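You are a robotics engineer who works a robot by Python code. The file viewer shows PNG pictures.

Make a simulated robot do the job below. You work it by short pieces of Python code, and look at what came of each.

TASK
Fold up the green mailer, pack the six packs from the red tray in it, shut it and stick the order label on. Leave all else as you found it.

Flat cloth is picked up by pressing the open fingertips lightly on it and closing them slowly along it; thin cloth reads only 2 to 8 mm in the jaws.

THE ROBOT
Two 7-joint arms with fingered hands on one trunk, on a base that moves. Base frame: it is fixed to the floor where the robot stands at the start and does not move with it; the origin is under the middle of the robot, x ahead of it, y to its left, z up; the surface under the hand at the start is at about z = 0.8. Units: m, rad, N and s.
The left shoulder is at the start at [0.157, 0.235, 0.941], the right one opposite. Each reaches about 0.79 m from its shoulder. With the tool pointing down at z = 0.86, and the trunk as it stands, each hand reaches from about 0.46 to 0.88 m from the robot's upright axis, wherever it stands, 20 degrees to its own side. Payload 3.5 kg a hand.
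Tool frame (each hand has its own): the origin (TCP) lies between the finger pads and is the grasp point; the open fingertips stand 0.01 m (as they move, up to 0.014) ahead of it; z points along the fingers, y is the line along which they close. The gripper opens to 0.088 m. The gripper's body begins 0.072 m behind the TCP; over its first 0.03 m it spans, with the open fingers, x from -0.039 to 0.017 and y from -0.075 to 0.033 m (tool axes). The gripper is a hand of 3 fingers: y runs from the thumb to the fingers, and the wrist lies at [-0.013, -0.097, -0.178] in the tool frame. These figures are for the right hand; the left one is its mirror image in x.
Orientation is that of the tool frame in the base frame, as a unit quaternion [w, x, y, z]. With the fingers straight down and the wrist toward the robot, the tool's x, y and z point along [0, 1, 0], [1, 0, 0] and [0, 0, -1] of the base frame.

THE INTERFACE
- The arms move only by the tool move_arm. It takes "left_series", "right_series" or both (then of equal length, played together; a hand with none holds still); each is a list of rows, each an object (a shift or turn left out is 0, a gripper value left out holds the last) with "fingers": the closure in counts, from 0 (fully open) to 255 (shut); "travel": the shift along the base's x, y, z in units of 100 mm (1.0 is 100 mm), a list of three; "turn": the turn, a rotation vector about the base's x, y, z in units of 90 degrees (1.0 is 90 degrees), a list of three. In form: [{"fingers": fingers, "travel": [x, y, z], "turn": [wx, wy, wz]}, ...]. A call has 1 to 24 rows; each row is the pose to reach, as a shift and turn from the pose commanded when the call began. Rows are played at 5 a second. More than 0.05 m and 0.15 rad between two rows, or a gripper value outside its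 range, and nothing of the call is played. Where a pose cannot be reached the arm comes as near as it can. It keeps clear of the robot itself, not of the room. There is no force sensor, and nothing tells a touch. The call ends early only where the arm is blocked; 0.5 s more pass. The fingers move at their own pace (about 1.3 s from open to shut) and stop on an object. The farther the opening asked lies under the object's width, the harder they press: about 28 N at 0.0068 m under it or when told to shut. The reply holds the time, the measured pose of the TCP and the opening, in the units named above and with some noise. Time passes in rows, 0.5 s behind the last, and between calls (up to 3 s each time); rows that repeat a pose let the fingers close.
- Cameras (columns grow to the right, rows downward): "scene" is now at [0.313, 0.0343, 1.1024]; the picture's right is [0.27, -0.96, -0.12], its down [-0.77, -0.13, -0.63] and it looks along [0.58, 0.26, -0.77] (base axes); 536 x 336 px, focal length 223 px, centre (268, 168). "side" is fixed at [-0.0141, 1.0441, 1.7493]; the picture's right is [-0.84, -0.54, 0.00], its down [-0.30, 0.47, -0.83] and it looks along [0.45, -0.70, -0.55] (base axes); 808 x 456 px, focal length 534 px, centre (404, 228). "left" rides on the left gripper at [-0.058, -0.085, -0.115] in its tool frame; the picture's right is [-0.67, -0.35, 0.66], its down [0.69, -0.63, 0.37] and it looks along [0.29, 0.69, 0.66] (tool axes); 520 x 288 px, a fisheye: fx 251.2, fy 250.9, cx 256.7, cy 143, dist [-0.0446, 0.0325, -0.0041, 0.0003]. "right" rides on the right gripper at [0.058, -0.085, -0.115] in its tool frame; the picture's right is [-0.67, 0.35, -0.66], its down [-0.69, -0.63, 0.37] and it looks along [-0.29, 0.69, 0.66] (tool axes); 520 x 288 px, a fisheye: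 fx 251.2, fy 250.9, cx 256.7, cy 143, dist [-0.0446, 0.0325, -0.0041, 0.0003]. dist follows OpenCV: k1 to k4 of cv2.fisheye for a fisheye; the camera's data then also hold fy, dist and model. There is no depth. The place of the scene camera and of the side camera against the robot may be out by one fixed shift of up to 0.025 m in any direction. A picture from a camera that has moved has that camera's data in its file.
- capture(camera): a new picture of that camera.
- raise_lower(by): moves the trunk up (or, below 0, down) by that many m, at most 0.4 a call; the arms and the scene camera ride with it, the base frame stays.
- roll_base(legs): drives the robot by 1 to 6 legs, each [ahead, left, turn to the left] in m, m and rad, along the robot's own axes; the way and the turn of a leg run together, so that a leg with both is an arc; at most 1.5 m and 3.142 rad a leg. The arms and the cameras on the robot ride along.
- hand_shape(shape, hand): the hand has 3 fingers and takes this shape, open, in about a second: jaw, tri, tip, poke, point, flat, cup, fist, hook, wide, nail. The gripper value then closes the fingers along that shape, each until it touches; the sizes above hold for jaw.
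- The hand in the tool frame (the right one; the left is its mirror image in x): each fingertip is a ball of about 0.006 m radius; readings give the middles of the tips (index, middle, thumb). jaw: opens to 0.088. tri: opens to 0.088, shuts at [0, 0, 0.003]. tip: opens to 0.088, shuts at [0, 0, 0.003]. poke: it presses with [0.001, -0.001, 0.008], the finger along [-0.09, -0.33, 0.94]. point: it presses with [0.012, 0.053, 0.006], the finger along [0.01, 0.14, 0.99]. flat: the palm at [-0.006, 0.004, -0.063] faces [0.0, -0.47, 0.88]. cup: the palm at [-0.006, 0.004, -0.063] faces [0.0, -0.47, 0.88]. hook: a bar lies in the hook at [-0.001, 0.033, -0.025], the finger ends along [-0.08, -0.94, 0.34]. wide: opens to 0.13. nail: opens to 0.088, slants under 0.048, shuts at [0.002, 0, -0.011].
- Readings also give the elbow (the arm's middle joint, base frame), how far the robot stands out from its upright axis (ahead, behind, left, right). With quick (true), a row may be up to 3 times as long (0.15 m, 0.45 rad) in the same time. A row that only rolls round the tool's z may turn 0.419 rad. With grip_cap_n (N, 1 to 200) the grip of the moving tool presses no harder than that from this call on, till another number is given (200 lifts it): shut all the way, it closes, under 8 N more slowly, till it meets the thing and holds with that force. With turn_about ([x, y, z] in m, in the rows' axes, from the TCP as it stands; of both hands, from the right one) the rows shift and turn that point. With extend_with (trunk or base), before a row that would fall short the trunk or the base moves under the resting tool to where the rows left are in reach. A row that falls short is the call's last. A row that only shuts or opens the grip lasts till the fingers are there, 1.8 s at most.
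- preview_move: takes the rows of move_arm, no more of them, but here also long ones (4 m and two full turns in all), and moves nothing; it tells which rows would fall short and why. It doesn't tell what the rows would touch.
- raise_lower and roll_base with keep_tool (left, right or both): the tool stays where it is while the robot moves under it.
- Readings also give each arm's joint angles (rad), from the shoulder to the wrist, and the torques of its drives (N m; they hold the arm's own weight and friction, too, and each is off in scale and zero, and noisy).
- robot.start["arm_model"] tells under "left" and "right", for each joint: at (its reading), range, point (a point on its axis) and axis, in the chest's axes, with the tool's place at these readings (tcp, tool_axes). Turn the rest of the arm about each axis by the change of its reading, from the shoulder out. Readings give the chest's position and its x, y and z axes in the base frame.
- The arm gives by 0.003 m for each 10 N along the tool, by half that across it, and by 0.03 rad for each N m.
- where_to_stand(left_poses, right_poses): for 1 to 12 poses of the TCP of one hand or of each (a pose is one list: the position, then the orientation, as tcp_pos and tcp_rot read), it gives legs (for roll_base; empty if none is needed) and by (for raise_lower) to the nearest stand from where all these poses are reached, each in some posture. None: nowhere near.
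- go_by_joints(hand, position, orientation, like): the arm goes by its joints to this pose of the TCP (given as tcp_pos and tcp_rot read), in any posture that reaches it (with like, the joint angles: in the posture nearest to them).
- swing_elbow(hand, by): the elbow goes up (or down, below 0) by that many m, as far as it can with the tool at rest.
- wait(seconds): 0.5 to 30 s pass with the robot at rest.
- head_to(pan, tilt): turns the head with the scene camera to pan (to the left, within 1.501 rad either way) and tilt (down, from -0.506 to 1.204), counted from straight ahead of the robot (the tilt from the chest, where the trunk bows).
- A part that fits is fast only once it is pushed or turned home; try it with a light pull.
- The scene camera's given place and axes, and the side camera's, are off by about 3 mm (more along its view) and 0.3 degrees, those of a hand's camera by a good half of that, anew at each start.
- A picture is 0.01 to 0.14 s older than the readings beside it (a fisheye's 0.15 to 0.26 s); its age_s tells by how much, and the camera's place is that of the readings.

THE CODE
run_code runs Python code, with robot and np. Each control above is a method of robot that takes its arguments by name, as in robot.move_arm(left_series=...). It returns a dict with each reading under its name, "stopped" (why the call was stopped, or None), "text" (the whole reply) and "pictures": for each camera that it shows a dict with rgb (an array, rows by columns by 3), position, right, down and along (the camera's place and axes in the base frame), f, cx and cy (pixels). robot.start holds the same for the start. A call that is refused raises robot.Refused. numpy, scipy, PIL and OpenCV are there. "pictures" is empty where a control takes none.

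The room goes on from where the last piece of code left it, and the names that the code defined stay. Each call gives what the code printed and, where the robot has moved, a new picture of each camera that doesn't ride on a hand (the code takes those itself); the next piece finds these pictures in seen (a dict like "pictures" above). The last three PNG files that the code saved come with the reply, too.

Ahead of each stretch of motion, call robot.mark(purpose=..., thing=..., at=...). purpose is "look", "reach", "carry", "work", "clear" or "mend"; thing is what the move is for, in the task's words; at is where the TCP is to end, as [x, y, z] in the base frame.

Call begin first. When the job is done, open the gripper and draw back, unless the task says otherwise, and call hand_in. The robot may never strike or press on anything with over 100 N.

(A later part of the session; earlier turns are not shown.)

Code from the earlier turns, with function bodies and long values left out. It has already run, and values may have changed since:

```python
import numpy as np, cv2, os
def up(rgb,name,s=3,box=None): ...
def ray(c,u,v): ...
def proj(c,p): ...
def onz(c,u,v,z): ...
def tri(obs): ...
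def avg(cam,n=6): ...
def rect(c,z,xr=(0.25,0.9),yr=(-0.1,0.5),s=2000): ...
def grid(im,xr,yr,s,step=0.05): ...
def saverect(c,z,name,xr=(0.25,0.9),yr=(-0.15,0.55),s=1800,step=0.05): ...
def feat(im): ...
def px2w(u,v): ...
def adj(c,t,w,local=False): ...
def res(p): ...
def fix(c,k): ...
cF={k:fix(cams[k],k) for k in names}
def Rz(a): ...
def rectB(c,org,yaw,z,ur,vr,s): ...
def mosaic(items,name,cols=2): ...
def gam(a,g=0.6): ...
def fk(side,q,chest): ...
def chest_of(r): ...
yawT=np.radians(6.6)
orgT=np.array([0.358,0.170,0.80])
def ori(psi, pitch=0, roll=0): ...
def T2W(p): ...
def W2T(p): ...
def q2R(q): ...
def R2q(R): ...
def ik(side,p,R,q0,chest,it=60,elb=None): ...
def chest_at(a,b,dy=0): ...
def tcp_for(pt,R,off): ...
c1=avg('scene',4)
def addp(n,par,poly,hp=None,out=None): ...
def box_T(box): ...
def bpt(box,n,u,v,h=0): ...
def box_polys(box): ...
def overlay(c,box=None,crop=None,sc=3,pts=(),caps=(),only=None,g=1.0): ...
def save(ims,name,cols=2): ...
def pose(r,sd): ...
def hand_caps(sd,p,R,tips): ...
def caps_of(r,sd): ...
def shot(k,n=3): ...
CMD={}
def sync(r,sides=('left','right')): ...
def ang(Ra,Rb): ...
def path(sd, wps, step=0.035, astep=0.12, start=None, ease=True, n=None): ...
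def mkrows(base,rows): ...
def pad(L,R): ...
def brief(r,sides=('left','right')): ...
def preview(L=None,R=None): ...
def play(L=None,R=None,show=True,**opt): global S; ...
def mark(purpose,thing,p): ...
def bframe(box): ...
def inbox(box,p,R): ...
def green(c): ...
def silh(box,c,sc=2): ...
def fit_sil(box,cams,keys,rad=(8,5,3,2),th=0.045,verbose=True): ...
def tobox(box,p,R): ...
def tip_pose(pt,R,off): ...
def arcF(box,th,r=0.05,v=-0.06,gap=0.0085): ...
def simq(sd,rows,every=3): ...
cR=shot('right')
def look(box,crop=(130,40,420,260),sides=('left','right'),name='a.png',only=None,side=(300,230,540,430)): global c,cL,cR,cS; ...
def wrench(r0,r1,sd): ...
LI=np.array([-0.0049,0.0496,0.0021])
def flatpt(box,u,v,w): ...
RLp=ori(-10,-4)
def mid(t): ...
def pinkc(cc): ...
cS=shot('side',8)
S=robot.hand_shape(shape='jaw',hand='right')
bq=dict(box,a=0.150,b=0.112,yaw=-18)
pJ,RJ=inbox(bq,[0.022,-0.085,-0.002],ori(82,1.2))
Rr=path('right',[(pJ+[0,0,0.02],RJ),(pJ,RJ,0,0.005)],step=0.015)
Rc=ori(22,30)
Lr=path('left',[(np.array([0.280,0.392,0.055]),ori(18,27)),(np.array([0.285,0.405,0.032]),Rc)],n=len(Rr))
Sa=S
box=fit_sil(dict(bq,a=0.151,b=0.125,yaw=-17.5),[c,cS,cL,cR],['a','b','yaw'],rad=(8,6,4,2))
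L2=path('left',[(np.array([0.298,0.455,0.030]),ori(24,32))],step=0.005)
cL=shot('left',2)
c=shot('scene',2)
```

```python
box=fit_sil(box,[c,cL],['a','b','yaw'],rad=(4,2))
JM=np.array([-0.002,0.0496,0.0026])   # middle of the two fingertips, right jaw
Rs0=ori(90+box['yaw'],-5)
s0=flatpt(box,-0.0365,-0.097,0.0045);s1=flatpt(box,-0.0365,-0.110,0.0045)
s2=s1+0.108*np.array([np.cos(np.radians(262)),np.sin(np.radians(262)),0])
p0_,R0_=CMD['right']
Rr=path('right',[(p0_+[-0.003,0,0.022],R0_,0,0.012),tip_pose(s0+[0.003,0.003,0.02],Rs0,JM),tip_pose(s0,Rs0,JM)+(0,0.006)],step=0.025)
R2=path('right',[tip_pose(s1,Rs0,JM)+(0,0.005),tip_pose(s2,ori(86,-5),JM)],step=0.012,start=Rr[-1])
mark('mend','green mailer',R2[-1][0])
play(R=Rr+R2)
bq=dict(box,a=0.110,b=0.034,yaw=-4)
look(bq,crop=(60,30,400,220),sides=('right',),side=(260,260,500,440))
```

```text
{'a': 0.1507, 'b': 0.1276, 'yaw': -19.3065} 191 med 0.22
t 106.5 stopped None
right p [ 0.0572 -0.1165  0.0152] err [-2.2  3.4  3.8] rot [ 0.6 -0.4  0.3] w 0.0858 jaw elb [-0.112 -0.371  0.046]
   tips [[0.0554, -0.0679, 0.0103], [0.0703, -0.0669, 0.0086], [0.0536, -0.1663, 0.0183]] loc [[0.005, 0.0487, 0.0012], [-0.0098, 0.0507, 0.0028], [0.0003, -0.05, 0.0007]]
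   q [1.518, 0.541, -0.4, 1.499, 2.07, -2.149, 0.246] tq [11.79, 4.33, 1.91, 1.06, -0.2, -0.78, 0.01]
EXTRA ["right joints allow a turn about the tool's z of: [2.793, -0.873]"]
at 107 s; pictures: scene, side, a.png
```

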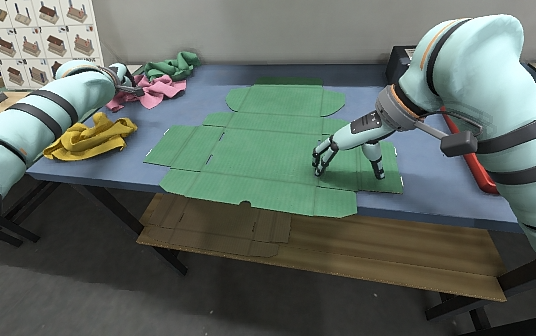

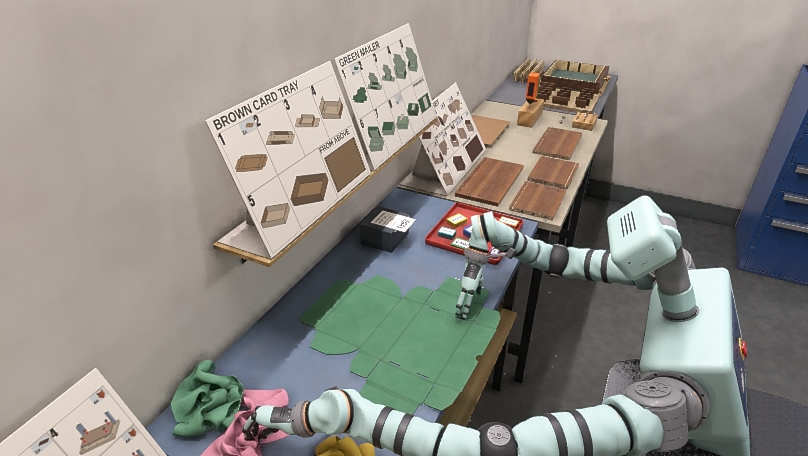

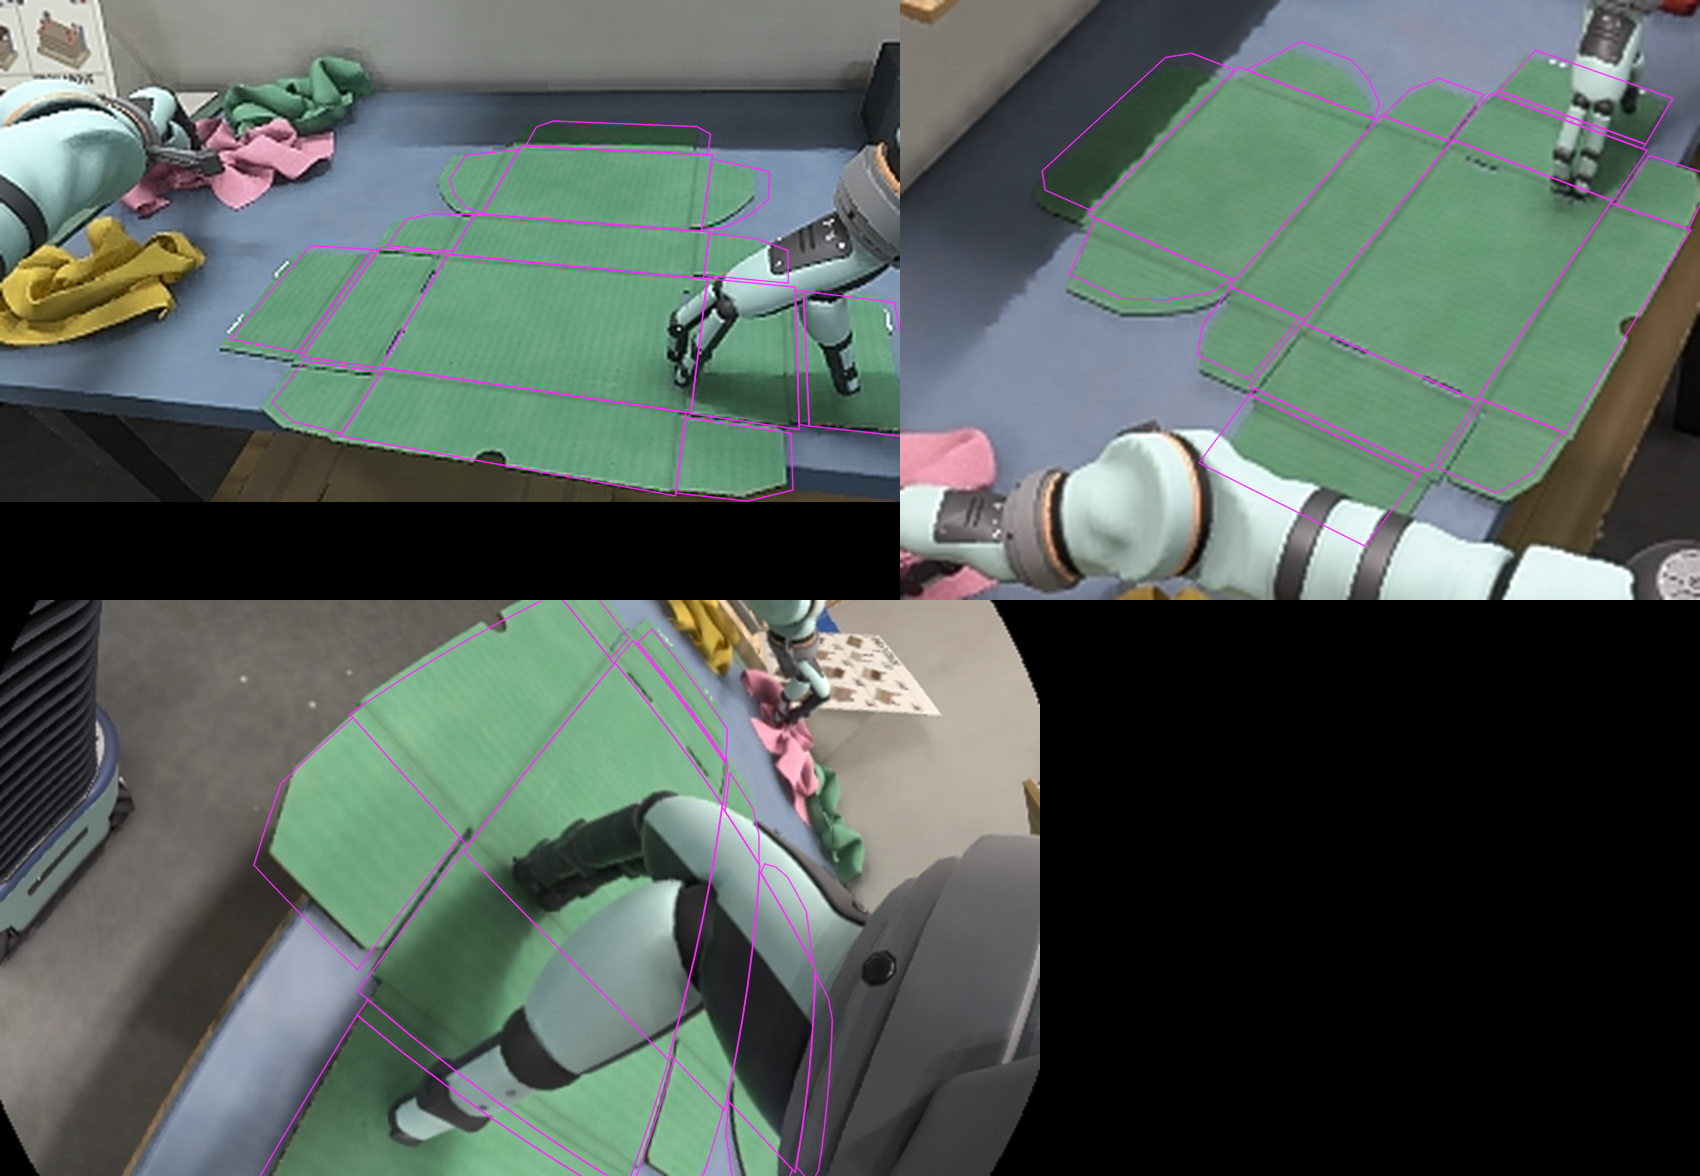

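```python
box=fit_sil(bq,[c,cS,cR],['a','b','yaw','F'],rad=(8,6,4,2))
Lr=path('left',[(np.array([0.285,0.40,0.032]),ori(16,24)),(np.array([0.272,0.325,0.022]),ori(5,16))],step=0.018)
mark('mend','pink cloth back in its place',Lr[-1][0])
p1,R1,_=Lr[-1]
Lr+=[(p1+[0,0,0.002],R1,190),(p1+[0,0,0.006],R1,130)]
Lr+=path('left',[(p1+[-0.012,-0.006,0.045],R1,60),(np.array([0.16,0.24,0.06]),ori(-8,0),0)],step=0.025,start=Lr[-1])
play(L=Lr)
c=shot('scene');cS=shot('side');cL=shot('left')
ur=(0.1,0.5);vr=(0.2,0.62)
ims=[grid(rectB(cc,orgT[:2],yawT,0.812,ur,vr,1300),ur,vr,1300,0.05) for cc in (cF['side'],cS,fix(c1,'scene'),c)]
save(ims,'a.png')
for cc in (cF['side'],cS,fix(c1,'scene'),cF['scene'],c): print(pinkc(cc))
```

```text
{'a': 0.1057, 'b': 0.0421, 'yaw': -2.4512, 'F': 4.2796} 488 med 0.26
t 111.3 stopped None
left p [0.1601 0.2384 0.0623] err [ 0.1 -1.6  2.3] rot [ 0.1 -0.2  0.1] w 0.0821 jaw elb [-0.198  0.387  0.196]
   tips [[0.2069, 0.2262, 0.0588], [0.2101, 0.2412, 0.0582], [0.1106, 0.2453, 0.0616]] loc [[-0.0056, 0.0481, 0.0036], [0.0097, 0.0492, 0.0043], [0.0001, -0.0499, 0.0006]]
   q [1.817, 1.386, -1.122, 1.473, 1.817, -1.333, 0.808] tq [12.77, 4.76, 5.59, -0.51, -0.08, 0.23, 0.02]
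EXTRA ["left joints allow a turn about the tool's z of: [1.222, -2.094]"]
(np.float64(0.2984353471402511), np.float64(0.3778262331437565), np.int64(27957))
(np.float64(0.3149370904325033), np.float64(0.3765769518816701), np.int64(32046))
(np.float64(0.2969702372712423), np.float64(0.38607024003986823), np.int64(36119))
(np.float64(0.29228347513275854), np.float64(0.3859594586878319), np.int64(35026))
(np.float64(0.30249263346429395), np.float64(0.41497339380633236), np.int64(34616))
at 111 s; pictures: scene, side, a.png
```

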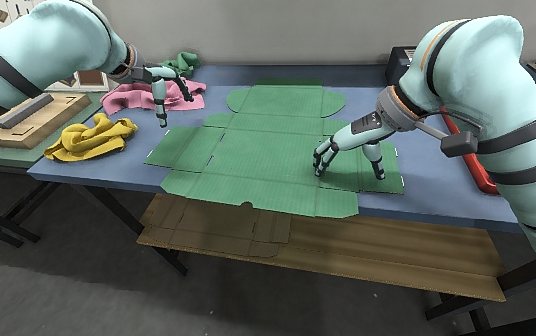

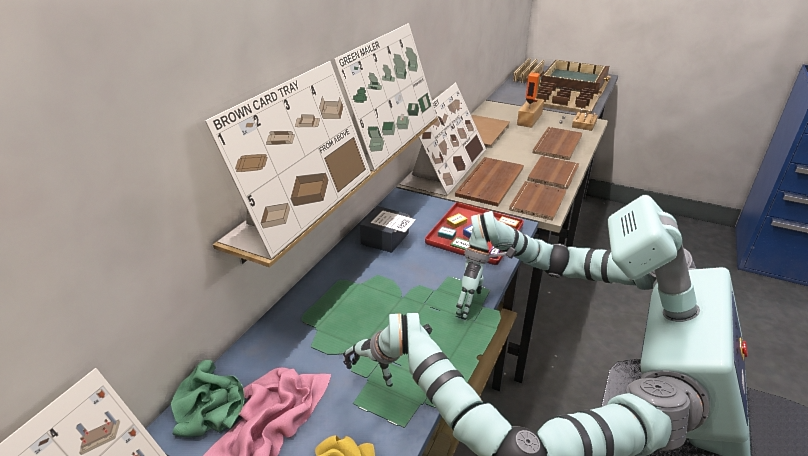

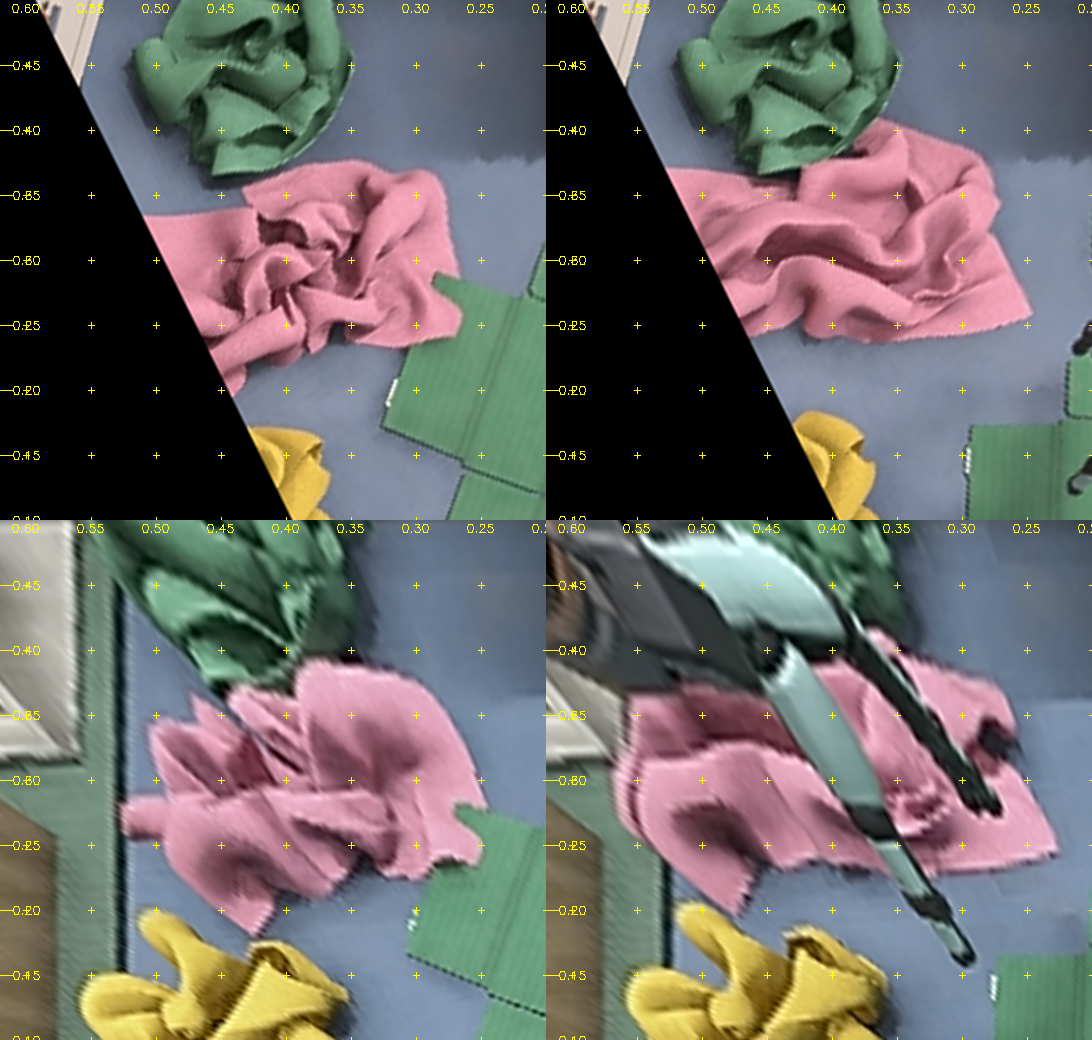

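```python
box=fit_sil(box,[c,cS,cL],['a','b','yaw'],rad=(4,2))
RI=np.array([0.005,0.0492,0.0017])
boxG=dict(box,a=0.042,b=0.040,yaw=0)
RRj=ori(12,-4)
lp=flatpt(box,0.084,0.187,0.005);rp=flatpt(box,0.084,-0.187,0.005)
p0_,R0_=CMD['right']
Rr=path('right',[(p0_+[0.003,-0.003,0.018],R0_,0,0.012),tip_pose(rp+[-0.012,0.012,0.03],ori(25,-4),RI),tip_pose(rp+[0,0,0.010],RRj,RI)+(0,0.02),tip_pose(rp,RRj,RI)+(0,0.005)],step=0.03)
Lr=path('left',[tip_pose(lp+[0,0,0.012],RLp,LI)+(0,),tip_pose(lp,RLp,LI)+(0,0.005)],n=len(Rr))
ms=[mid(t) for t in (0,0.5,1)]
Lp=path('left',[tip_pose(flatpt(m,0.0715,0.184,0.005),RLp,LI) for m in ms],step=0.010,start=Lr[-1])
Rp=path('right',[tip_pose(flatpt(m,0.0715,-0.186,0.005),RRj,RI) for m in ms],n=len(Lp),start=Rr[-1])
mark('reach','green mailer',Lr[-1][0])
play(L=Lr,R=Rr)
mark('carry','green mailer',Lp[-1][0])
play(L=Lp,R=Rp)
look(boxG,crop=(110,50,450,280),side=(300,260,540,440))
box=fit_sil(boxG,[c,cS,cL,cR],['a','b','yaw','F'],rad=(6,4,2))
```

```text
{'a': 0.1051, 'b': 0.0394, 'yaw': -2.2269} 464 med 0.29
t 114.8 stopped None
left p [0.1478 0.2369 0.0123] err [-0.7  0.5  1.7] rot [ 0.1 -0.4  0.2] w 0.0819 jaw elb [-0.198  0.387  0.179]
   tips [[0.1939, 0.2233, 0.0056], [0.1972, 0.2371, 0.0057], [0.0984, 0.2453, 0.0153]] loc [[-0.0056, 0.0481, 0.0036], [0.0086, 0.049, 0.0035], [-0.0001, -0.0502, 0.0002]]
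   q [1.737, 1.381, -1.138, 1.508, 1.803, -1.29, 0.785] tq [12.24, 4.49, 5.62, -0.64, -0.04, 0.23, 0.02]
right p [ 0.1323 -0.1644  0.0122] err [-2.6  1.4  2.1] rot [-0.2 -0.2 -0.1] w 0.0859 jaw elb [-0.11  -0.39   0.064]
   tips [[0.1787, -0.1495, 0.0077], [0.1841, -0.1637, 0.0061], [0.0834, -0.1744, 0.0149]] loc [[0.005, 0.0487, 0.0012], [-0.01, 0.0511, 0.0027], [0.0003, -0.05, 0.0007]]
   q [1.56, 0.648, -0.562, 1.552, 1.478, -2.058, 1.351] tq [12.47, 3.21, 3.5, 1.84, 0.11, 0.13, 0.07]
EXTRA ["left joints allow a turn about the tool's z of: [1.396, -2.094]", "right joints allow a turn about the tool's z of: [1.745, -1.745]"]
t 117.5 stopped None
left p [0.0659 0.2381 0.0124] err [0.1 0.7 1.8] rot [ 0.  -0.1 -0.1] w 0.0807 jaw elb [-0.26   0.423  0.197]
   tips [[0.1133, 0.2245, 0.0072], [0.1153, 0.2381, 0.0056], [0.0166, 0.2468, 0.0156]] loc [[-0.0051, 0.0493, 0.0019], [0.0086, 0.049, 0.0035], [-0.0001, -0.0502, 0.0002]]
   q [1.665, 1.625, -1.119, 1.89, 1.789, -1.246, 0.935] tq [9.32, 5.15, 5.08, -0.9, -0.01, 0.06, 0.03]
right p [ 0.0648 -0.1601  0.0135] err [-1.8  1.   3.4] rot [ 0.  -0.2  0. ] w 0.0846 jaw elb [-0.123 -0.419  0.061]
   tips [[0.1112, -0.1451, 0.0091], [0.1147, -0.1584, 0.0069], [0.0159, -0.1702, 0.0161]] loc [[0.005, 0.0487, 0.0012], [-0.0087, 0.0495, 0.0033], [0.0003, -0.05, 0.0007]]
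   q [1.508, 0.737, -0.606, 1.859, 1.637, -2.208, 1.649] tq [11.5, 4.07, 3.44, 0.75, 0.38, -0.01, 0.07]
EXTRA ["left joints allow a turn about the tool's z of: [1.571, -1.92]", "right joints allow a turn about the tool's z of: [1.745, -2.094]"]
{'a': 0.0441, 'b': 0.0387, 'yaw': -0.1691, 'F': 4.5363} 507 med 0.36
at 118 s; pictures: scene, side, a.png
```

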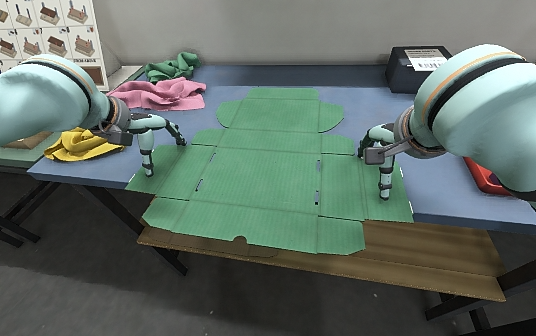

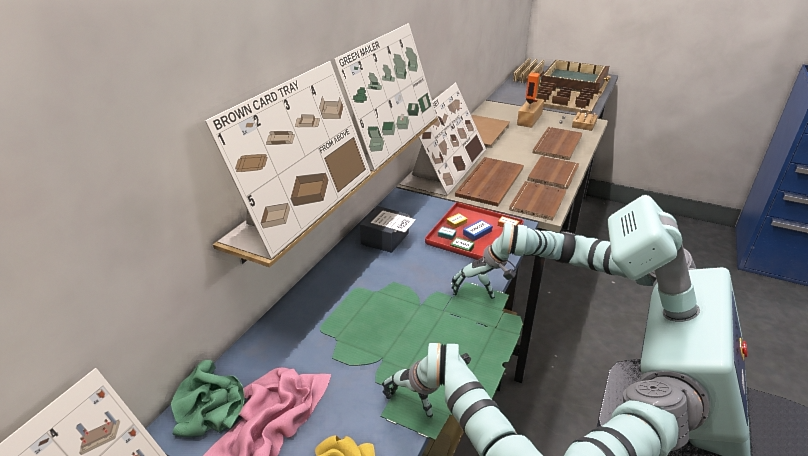

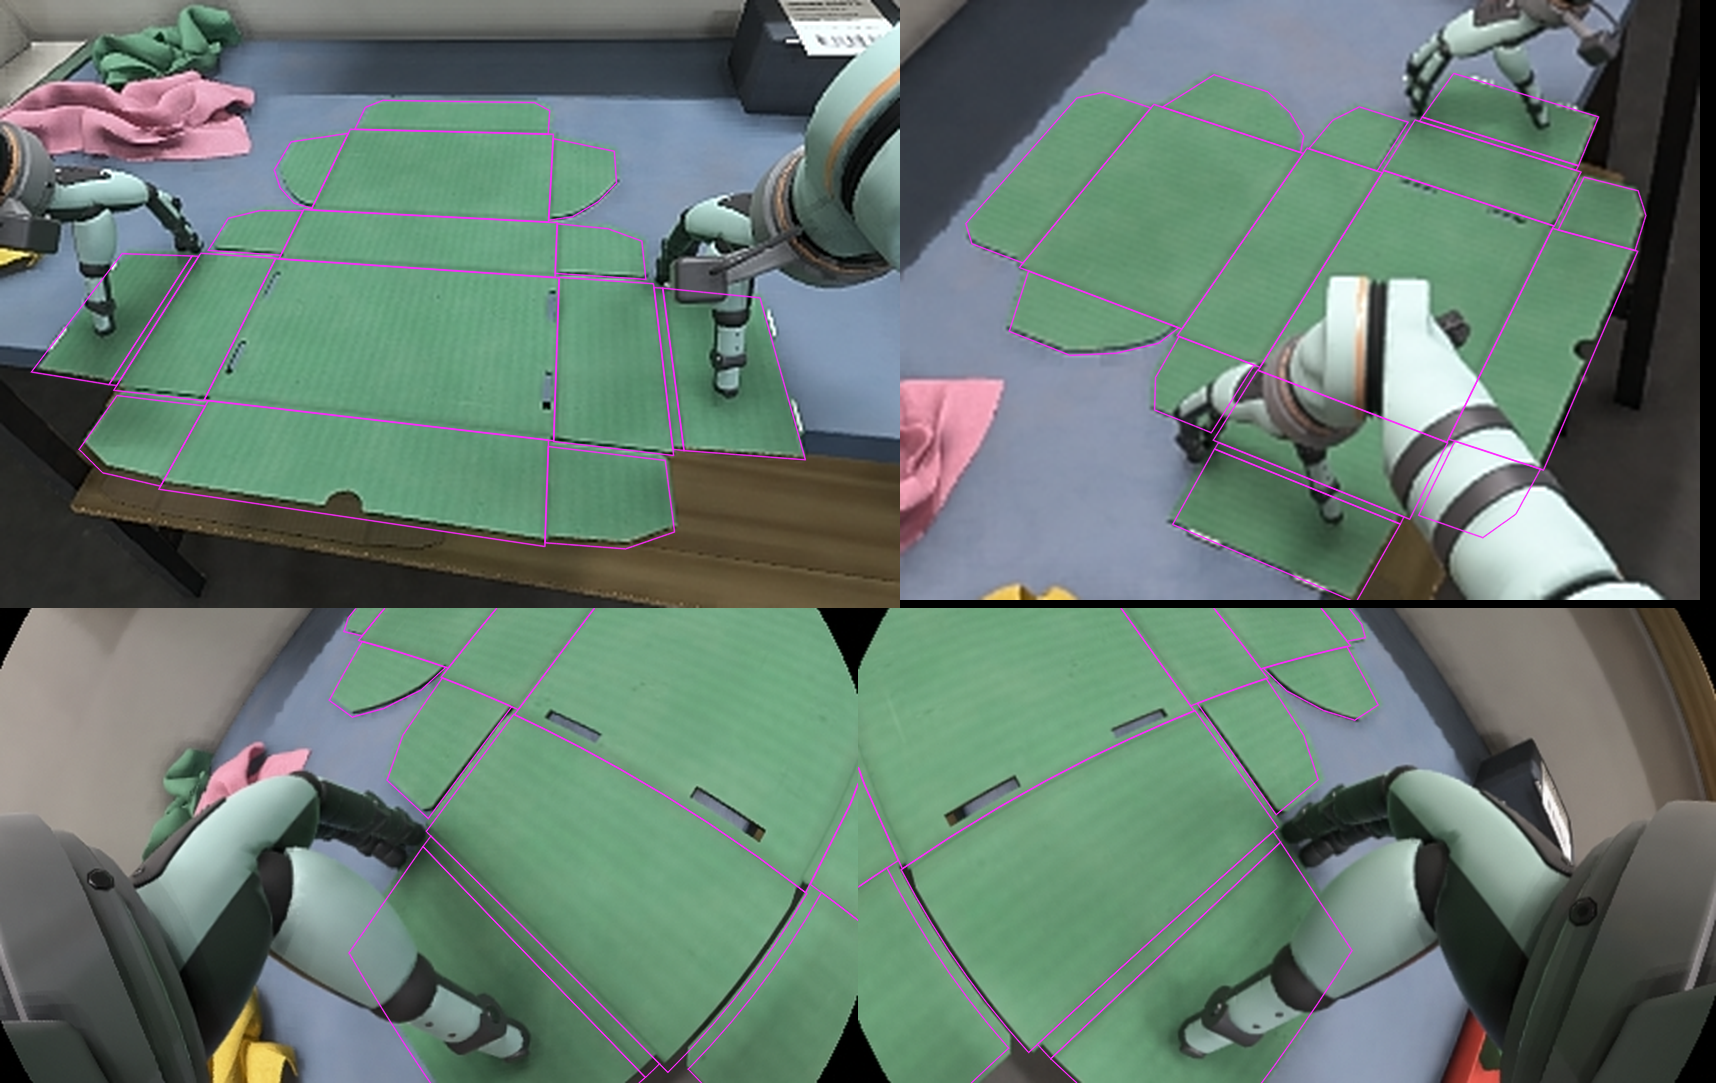

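```python
FT=np.array([-0.0094,0.0893,-0.016])
pH,RH=inbox(box,[-0.006,0.030,0.0],ori(-88,1.2));pH[2]=0.0005
p0_,R0_=CMD['left']
Lr=path('left',[(p0_+[0.003,0,0.02],R0_,0,0.012),(pH+[0,0.01,0.035],ori(-80,1)),(pH+[0,0,0.016],RH,0,0.02),(pH,RH,0,0.005)],step=0.03)
p0_,R0_=CMD['right']
Rr=path('right',[(p0_+[0.003,0,0.02],R0_,0,0.012),(np.array([0.0,-0.11,0.06]),ori(50,10))],step=0.03)
mark('reach','green mailer',pH)
preview(L=Lr,R=Rr)
play(L=Lr,R=Rr)
S=robot.hand_shape(shape='flat',hand='right')
Ra=ori(52,26)
pt0=arcF(box,box['F'],0.047,0.03,0.0125);print(pt0)
Rr=path('right',[tip_pose([-0.07,0.06,0.06],ori(62,18),FT),tip_pose([-0.112,0.075,0.02],ori(62,24),FT),tip_pose([-0.110,0.07,-0.012],ori(58,26),FT)+(0,0.02),tip_pose(pt0,Ra,FT)+(0,0.015)],step=0.03)
X=Rr+[tip_pose(arcF(box,t,0.047,0.03),ori(45,20),FT)+(0,) for t in(45,90,130)]
preview(R=X);simq('right',X,2)
```

```text
PREVIEW 18 every row is in reach
left fingertips at the last pose, as now bent (base frame): [[0.389, 0.192, 0.802], [0.403, 0.194, 0.801], [0.378, 0.291, 0.801]]
right fingertips at the last pose, as now bent (base frame): [[0.391, 0.103, 0.867], [0.403, 0.097, 0.866], [0.342, 0.02, 0.851]]
t 122.4 stopped None
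left p [0.0363 0.0668 0.01  ] err [-1.9 -1.9  9.5] rot [-0.9 -0.4  0.2] w 0.0825 jaw elb [-0.17   0.363  0.145]
   tips [[0.033, 0.0173, 0.0099], [0.0466, 0.018, 0.0084], [0.0337, 0.1179, 0.0063]] loc [[-0.0051, 0.0493, 0.0019], [0.0086, 0.049, 0.0035], [-0.0008, -0.0513, 0.0018]]
   q [1.637, 1.213, -0.958, 1.672, 2.433, -1.419, -0.354] tq [4.38, 2.14, -0.88, 0.75, -0.95, -0.93, -0.06]
right p [-0.0012 -0.1097  0.0603] err [-1.2  0.3  0.3] rot [-0.1 -0.2 -0.2] w 0.0856 jaw elb [-0.135 -0.413  0.025]
   tips [[0.026, -0.0697, 0.0676], [0.0381, -0.0771, 0.0661], [-0.0327, -0.1477, 0.0504]] loc [[0.005, 0.0487, 0.0012], [-0.009, 0.0505, 0.0031], [-0.0005, -0.0503, 0.0012]]
   q [1.389, 0.66, -0.372, 2.094, 1.676, -1.97, 1.033] tq [11.81, 3.5, 4.12, 1.23, -0.13, 0.11, 0.12]
EXTRA ["left joints allow a turn about the tool's z of: [0.698, -3.142]", "right joints allow a turn about the tool's z of: [2.269, -1.745]"]
[-0.0731  0.069  -0.0074]
PREVIEW 16 every row is in reach
right fingertips at the last pose, as now bent (base frame): [[0.326, 0.243, 0.845], [0.346, 0.238, 0.843], [0.281, 0.229, 0.851]]
0 [-0.009 -0.1    0.06 ] 0.0 [ 1.42  0.72 -0.46  2.1   1.64 -1.83  1.01] [[-0.135, -0.426, 0.038], [-0.08, -0.207, 0.217]]
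2 [-0.051 -0.057  0.051] 0.0 [ 1.45  0.69 -0.58  2.2   1.54 -1.74  1.09] [[-0.129, -0.413, 0.04], [-0.118, -0.175, 0.201]]
4 [-0.093 -0.022  0.031] 0.0 [ 1.41  0.6  -0.67  2.29  1.39 -1.71  1.13] [[-0.131, -0.39, 0.016], [-0.154, -0.151, 0.175]]
6 [-0.134  0.004  0.002] 0.0 [ 1.3   0.5  -0.78  2.39  1.17 -1.68  1.14] [[-0.149, -0.372, -0.024], [-0.195, -0.137, 0.135]]
8 [-0.156  0.013 -0.047] 0.0 [ 1.09  0.46 -0.9   2.43  0.82 -1.56  1.06] [[-0.195, -0.376, -0.078], [-0.225, -0.135, 0.074]]
10 [-0.15   0.014 -0.065] 0.0 [ 1.01  0.43 -0.94  2.41  0.66 -1.55  1.08] [[-0.217, -0.374, -0.098], [-0.233, -0.129, 0.052]]
12 [-0.126  0.017 -0.061] 0.0001 [ 1.03  0.4  -0.9   2.35  0.66 -1.57  1.1 ] [[-0.211, -0.365, -0.096], [-0.217, -0.121, 0.056]]
14 [-0.096  0.02   0.003] 0.0 [ 1.31  0.33 -0.79  2.28  1.03 -1.98  1.4 ] [[-0.153, -0.32, -0.039], [-0.194, -0.096, 0.137]]
15 [-0.064  0.02  -0.003] 0.0 [ 1.32  0.37 -0.76  2.19  1.   -1.83  1.28] [[-0.15, -0.331, -0.034], [-0.162, -0.096, 0.131]]
at 124 s; pictures: scene, side
```

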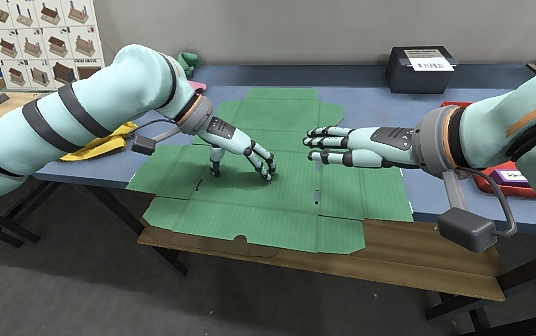

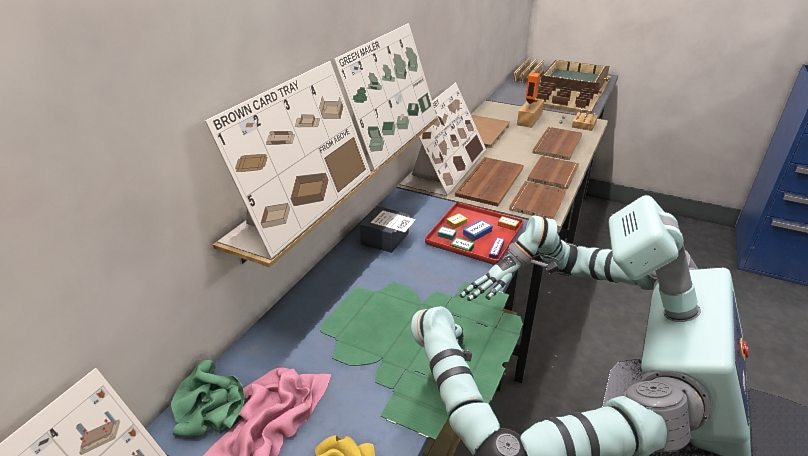

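```python
Rr=path('right',[tip_pose([-0.07,0.03,0.06],ori(62,18),FT),tip_pose([-0.112,0.072,0.02],ori(62,24),FT),tip_pose([-0.110,0.07,-0.012],ori(58,26),FT)+(0,0.02),tip_pose(pt0,Ra,FT)+(0,0.015)],step=0.03)
mark('reach','green mailer front wall',Rr[-1][0])
play(R=Rr);S0=S
def fpose(t,r=0.047): return tip_pose(arcF(box,t,r,0.03),ori(52-t*0.06,26-t*0.06),FT)
Rr=path('right',[fpose(t) for t in (10,20,30,40,50)],step=0.008)
mark('work','green mailer front wall',fpose(120)[0])
play(R=Rr);brief(S,['left']);print(wrench(S0,S,'left'))
look(dict(box,F=50),crop=(110,50,450,280),side=(300,260,540,440))
```

```text
t 127.3 stopped None
right p [-0.1266  0.018  -0.0596] err [-0.9  0.9  1.3] rot [-0.   0.1  0.1] w 0.0001 flat elb [-0.248 -0.338 -0.126]
   tips [[-0.0957, 0.0743, -0.0055], [-0.075, 0.0699, -0.0063], [-0.1379, 0.0577, -0.0034]] loc [[0.0103, 0.0807, -0.0209], [-0.0087, 0.0887, -0.0162], [0.0334, 0.0465, -0.0399]]
   q [0.901, 0.265, -0.81, 2.361, 0.66, -1.648, 0.932] tq [7.35, -1.65, 2.41, 3.24, -0.36, 0.2, 0.11]
EXTRA ["right joints allow a turn about the tool's z of: [0.698, -5.236]"]
t 129.4 stopped None
right p [-0.1198  0.0198 -0.0169] err [-0.9  2.   0.8] rot [-0.2  0.2  0.1] w 0.0001 flat elb [-0.197 -0.311 -0.094]
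   tips [[-0.0842, 0.0767, 0.0335], [-0.064, 0.0704, 0.0283], [-0.1271, 0.0625, 0.0378]] loc [[0.0103, 0.0807, -0.0209], [-0.0091, 0.0864, -0.0129], [0.0334, 0.0465, -0.0399]]
   q [1.105, 0.227, -0.766, 2.368, 0.894, -1.967, 1.203] tq [10.39, -2.53, 4.74, 3.55, -1.15, 0.39, 0.08]
EXTRA ["right joints allow a turn about the tool's z of: [0.698, -5.411]"]
t 129.4 stopped None
left p [0.0369 0.0682 0.0112] err [-1.3 -0.5 10.7] rot [-0.8 -0.5 -0.1] w 0.0801 jaw elb [-0.174  0.36   0.141]
   tips [[0.0333, 0.0187, 0.011], [0.0472, 0.0188, 0.0094], [0.0352, 0.118, 0.0098]] loc [[-0.0051, 0.0493, 0.0019], [0.0088, 0.0496, 0.0036], [-0.0001, -0.0498, -0.0003]]
   q [1.641, 1.213, -0.958, 1.674, 2.435, -1.421, -0.353] tq [4.51, 2.29, -1.04, 0.89, -0.87, -0.99, 0.02]
EXTRA ["right joints allow a turn about the tool's z of: [0.698, -5.411]"]
[-0.7 -0.3  0.3]
at 134 s; pictures: scene, side, a.png
```

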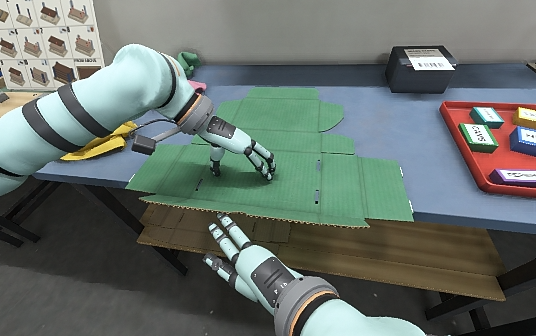

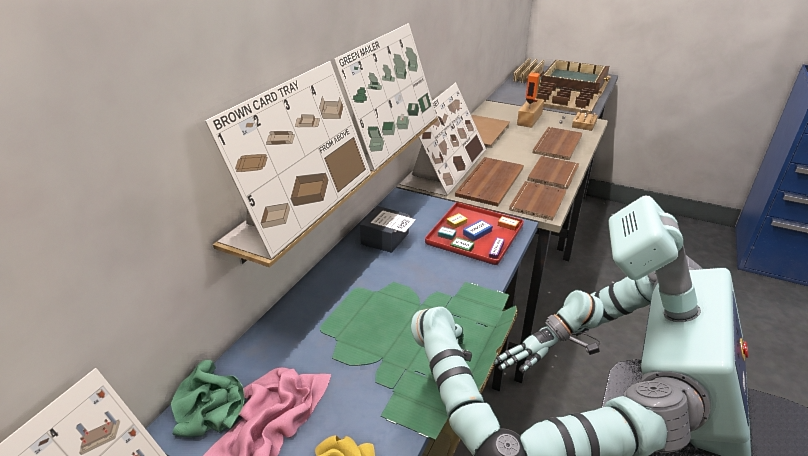

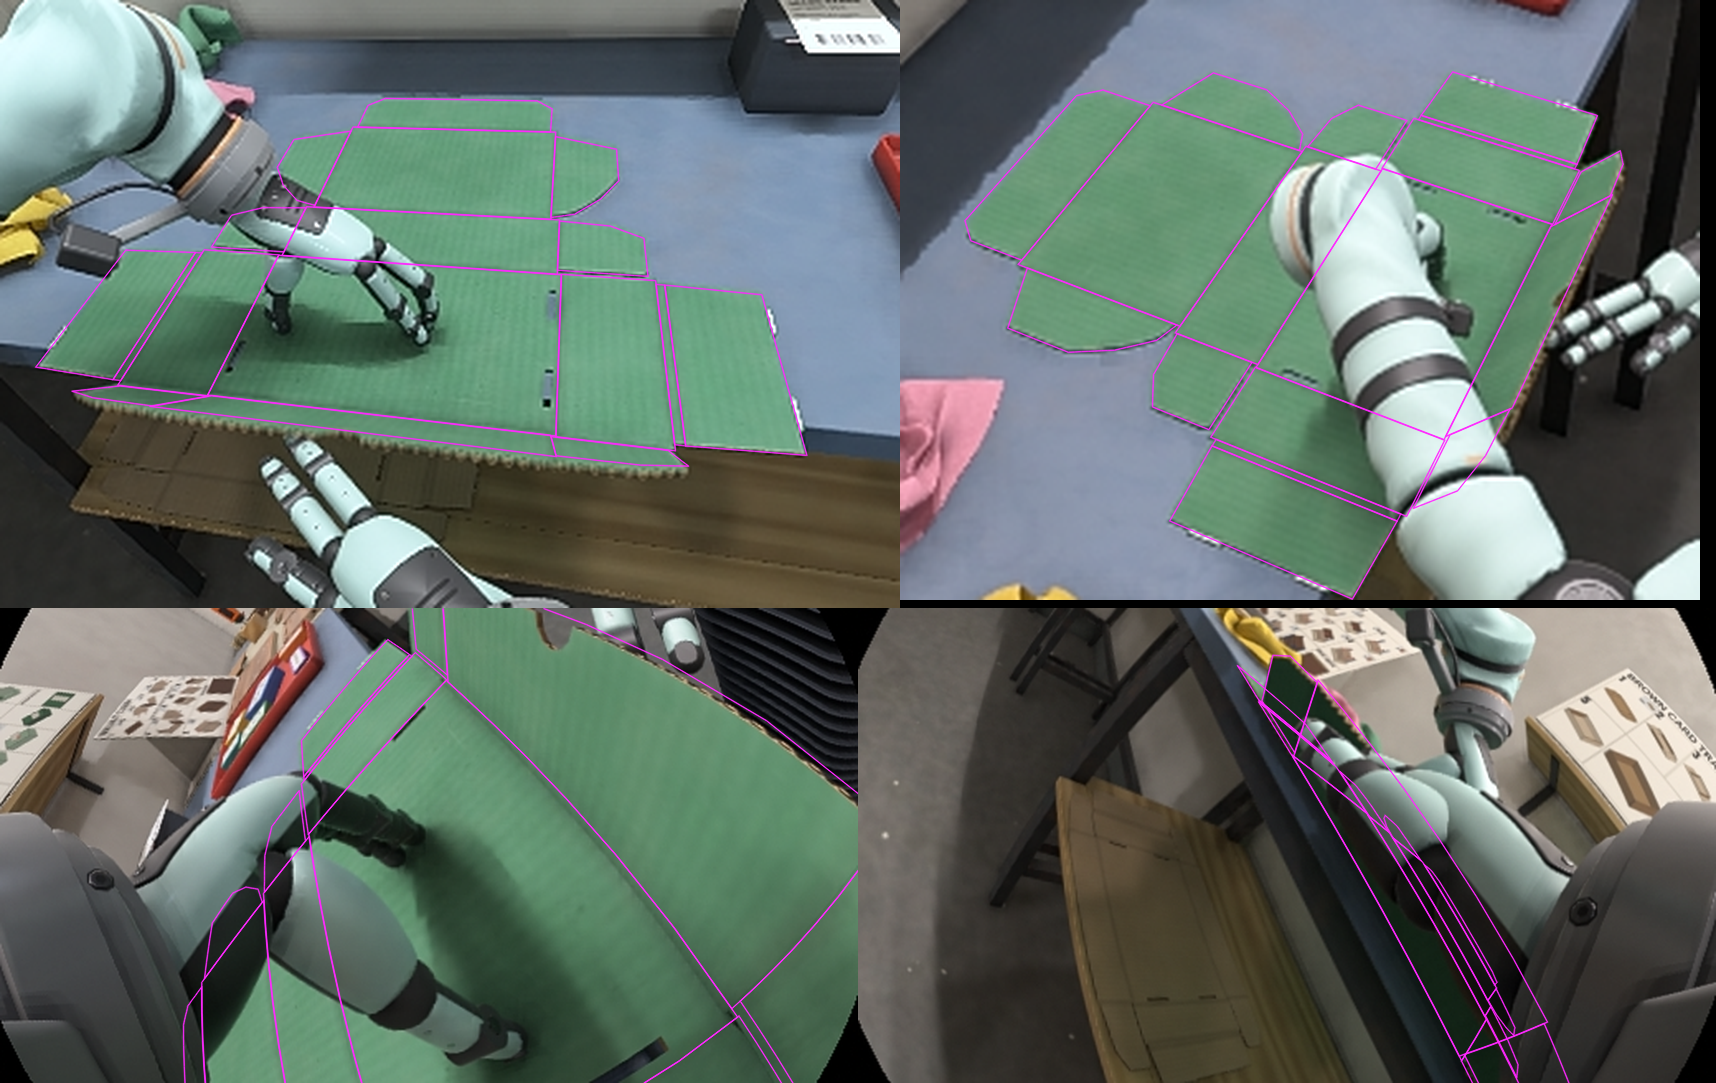

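```python
Rr=path('right',[fpose(t) for t in range(60,131,10)],step=0.008)
play(R=Rr);brief(S,['left']);print(wrench(S0,S,'left'))
look(dict(box,F=125),crop=(110,50,450,280),side=(300,260,540,440))
bb=fit_sil(dict(box,F=120),[c,cS,cL],['a','b','yaw'],rad=(6,4,2))
```

```text
t 137.8 stopped None
right p [-0.0666  0.0212  0.003 ] err [-1.2  1.3  3.3] rot [-0.1 -0.7  0.5] w 0.0001 flat elb [-0.163 -0.296 -0.061]
   tips [[-0.0246, 0.0779, 0.0485], [-0.003, 0.0707, 0.0498], [-0.0682, 0.0673, 0.0553]] loc [[0.0103, 0.0807, -0.0209], [-0.01, 0.0907, -0.0187], [0.0334, 0.0465, -0.0399]]
   q [1.25, 0.222, -0.665, 2.192, 1.03, -2.023, 1.237] tq [10.16, 1.17, 3.95, 0.71, -0.98, -0.43, 0.25]
EXTRA ["right joints allow a turn about the tool's z of: [0.873, -5.236]"]
t 137.8 stopped None
left p [0.0365 0.0676 0.0106] err [-1.7 -1.1 10.1] rot [-0.5 -0.5  0.1] w 0.0799 jaw elb [-0.17   0.361  0.144]
   tips [[0.033, 0.0181, 0.0102], [0.047, 0.0182, 0.0086], [0.0348, 0.1173, 0.0094]] loc [[-0.0051, 0.0493, 0.0019], [0.0088, 0.0496, 0.0036], [-0.0001, -0.0498, -0.0003]]
   q [1.641, 1.211, -0.96, 1.67, 2.429, -1.421, -0.351] tq [4.37, 2.83, -0.88, 0.87, -0.79, -1.23, -0.02]
EXTRA ["right joints allow a turn about the tool's z of: [0.873, -5.236]"]
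[ 0.4 -1.8 -0.4]
{'a': 0.0447, 'b': 0.0388, 'yaw': -0.2484} 487 med 0.38
at 142 s; pictures: scene, side, a.png
```

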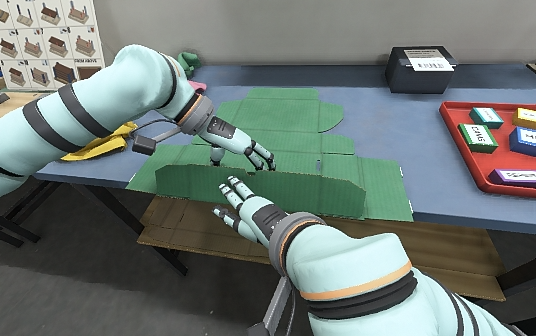

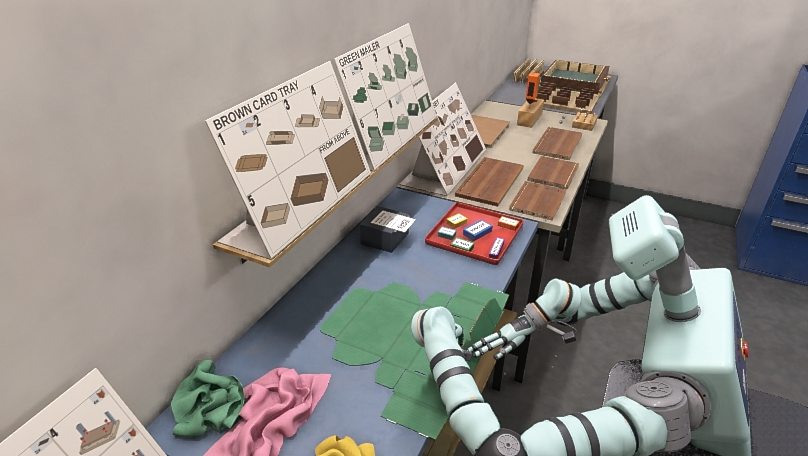

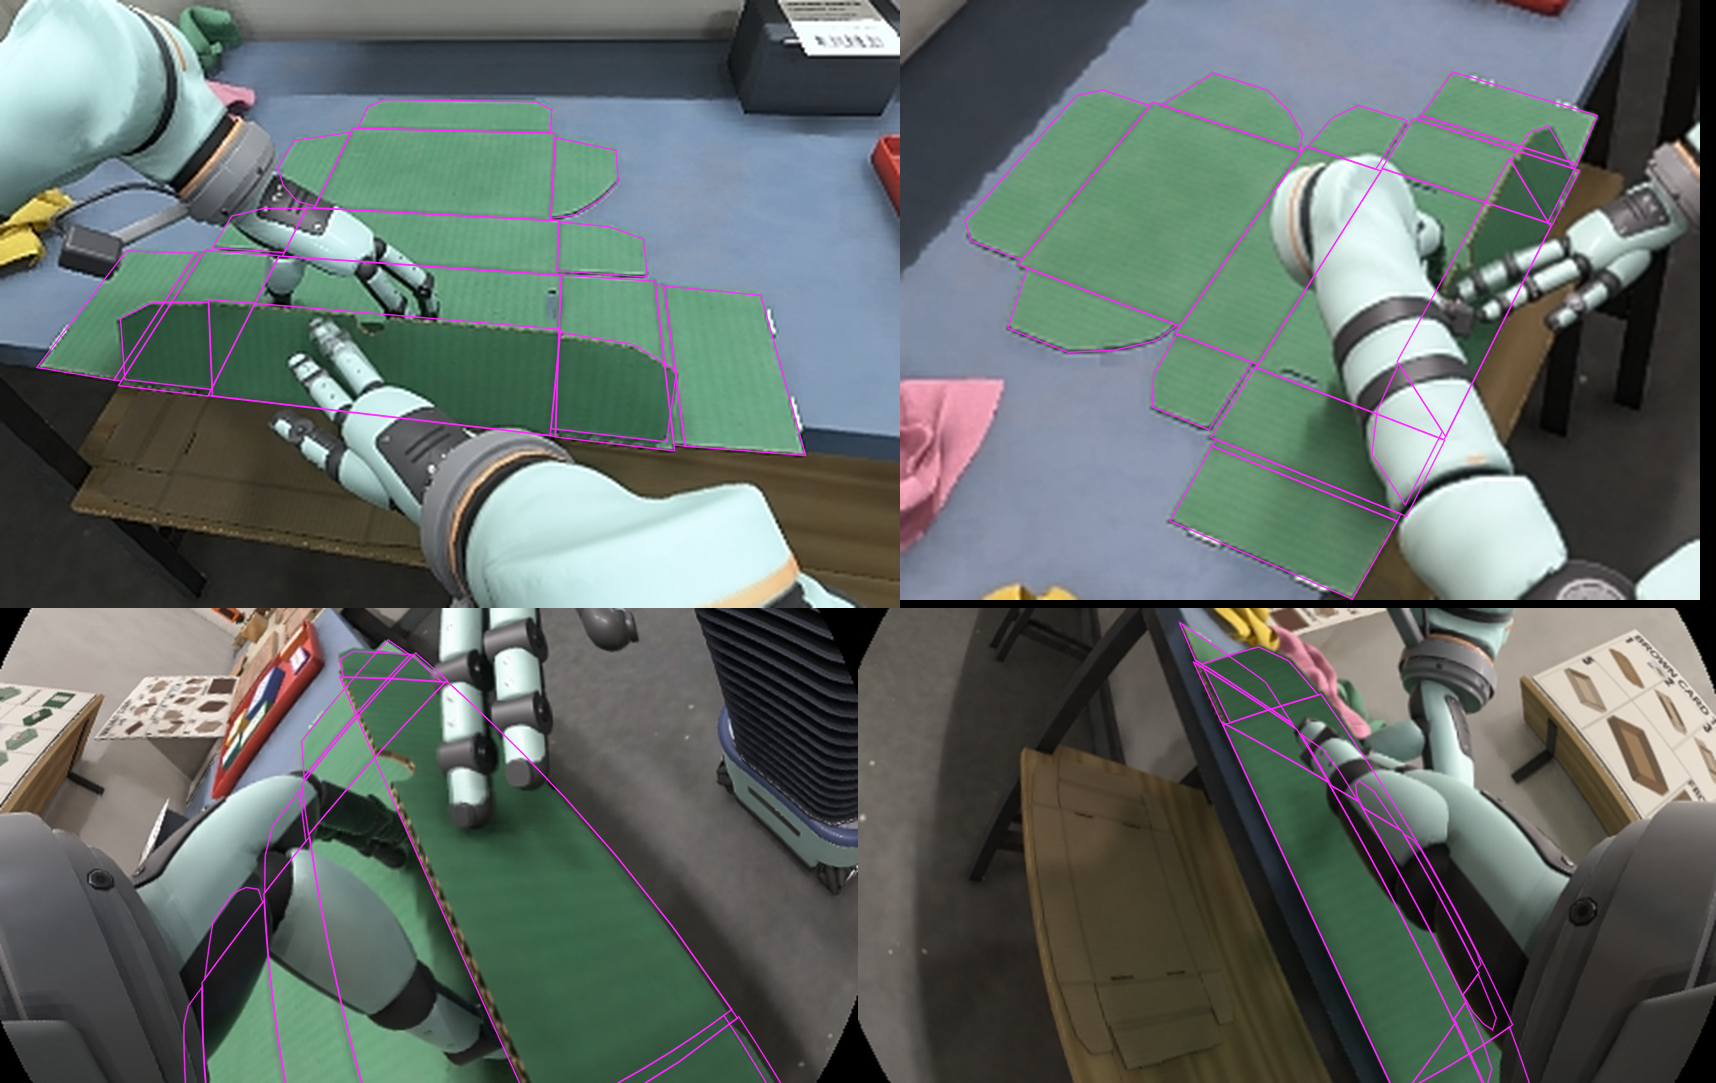

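```python
box.update(a=bb['a'],b=bb['b'],yaw=bb['yaw'])
Rr=path('right',[fpose(t) for t in range(120,49,-10)],step=0.012)
mark('clear','green mailer front wall',Rr[-1][0])
play(R=Rr)
look(dict(box,F=80),crop=(110,50,450,280),side=(300,260,540,440))
```

```text
t 144.3 stopped None
right p [-0.12    0.0205 -0.0177] err [-1.8  2.4  0. ] rot [ 0.1 -0.  -0.1] w 0.0001 flat elb [-0.193 -0.317 -0.087]
   tips [[-0.0843, 0.077, 0.0331], [-0.064, 0.0714, 0.0307], [-0.1273, 0.0629, 0.0372]] loc [[0.0103, 0.0807, -0.0209], [-0.0087, 0.0881, -0.0151], [0.0334, 0.0465, -0.0399]]
   q [1.121, 0.25, -0.784, 2.368, 0.883, -1.944, 1.223] tq [8.96, -1.18, 2.87, 2.08, -0.2, 0.05, 0.05]
EXTRA ["right joints allow a turn about the tool's z of: [0.873, -5.411]"]
at 148 s; pictures: scene, side, a.png
```

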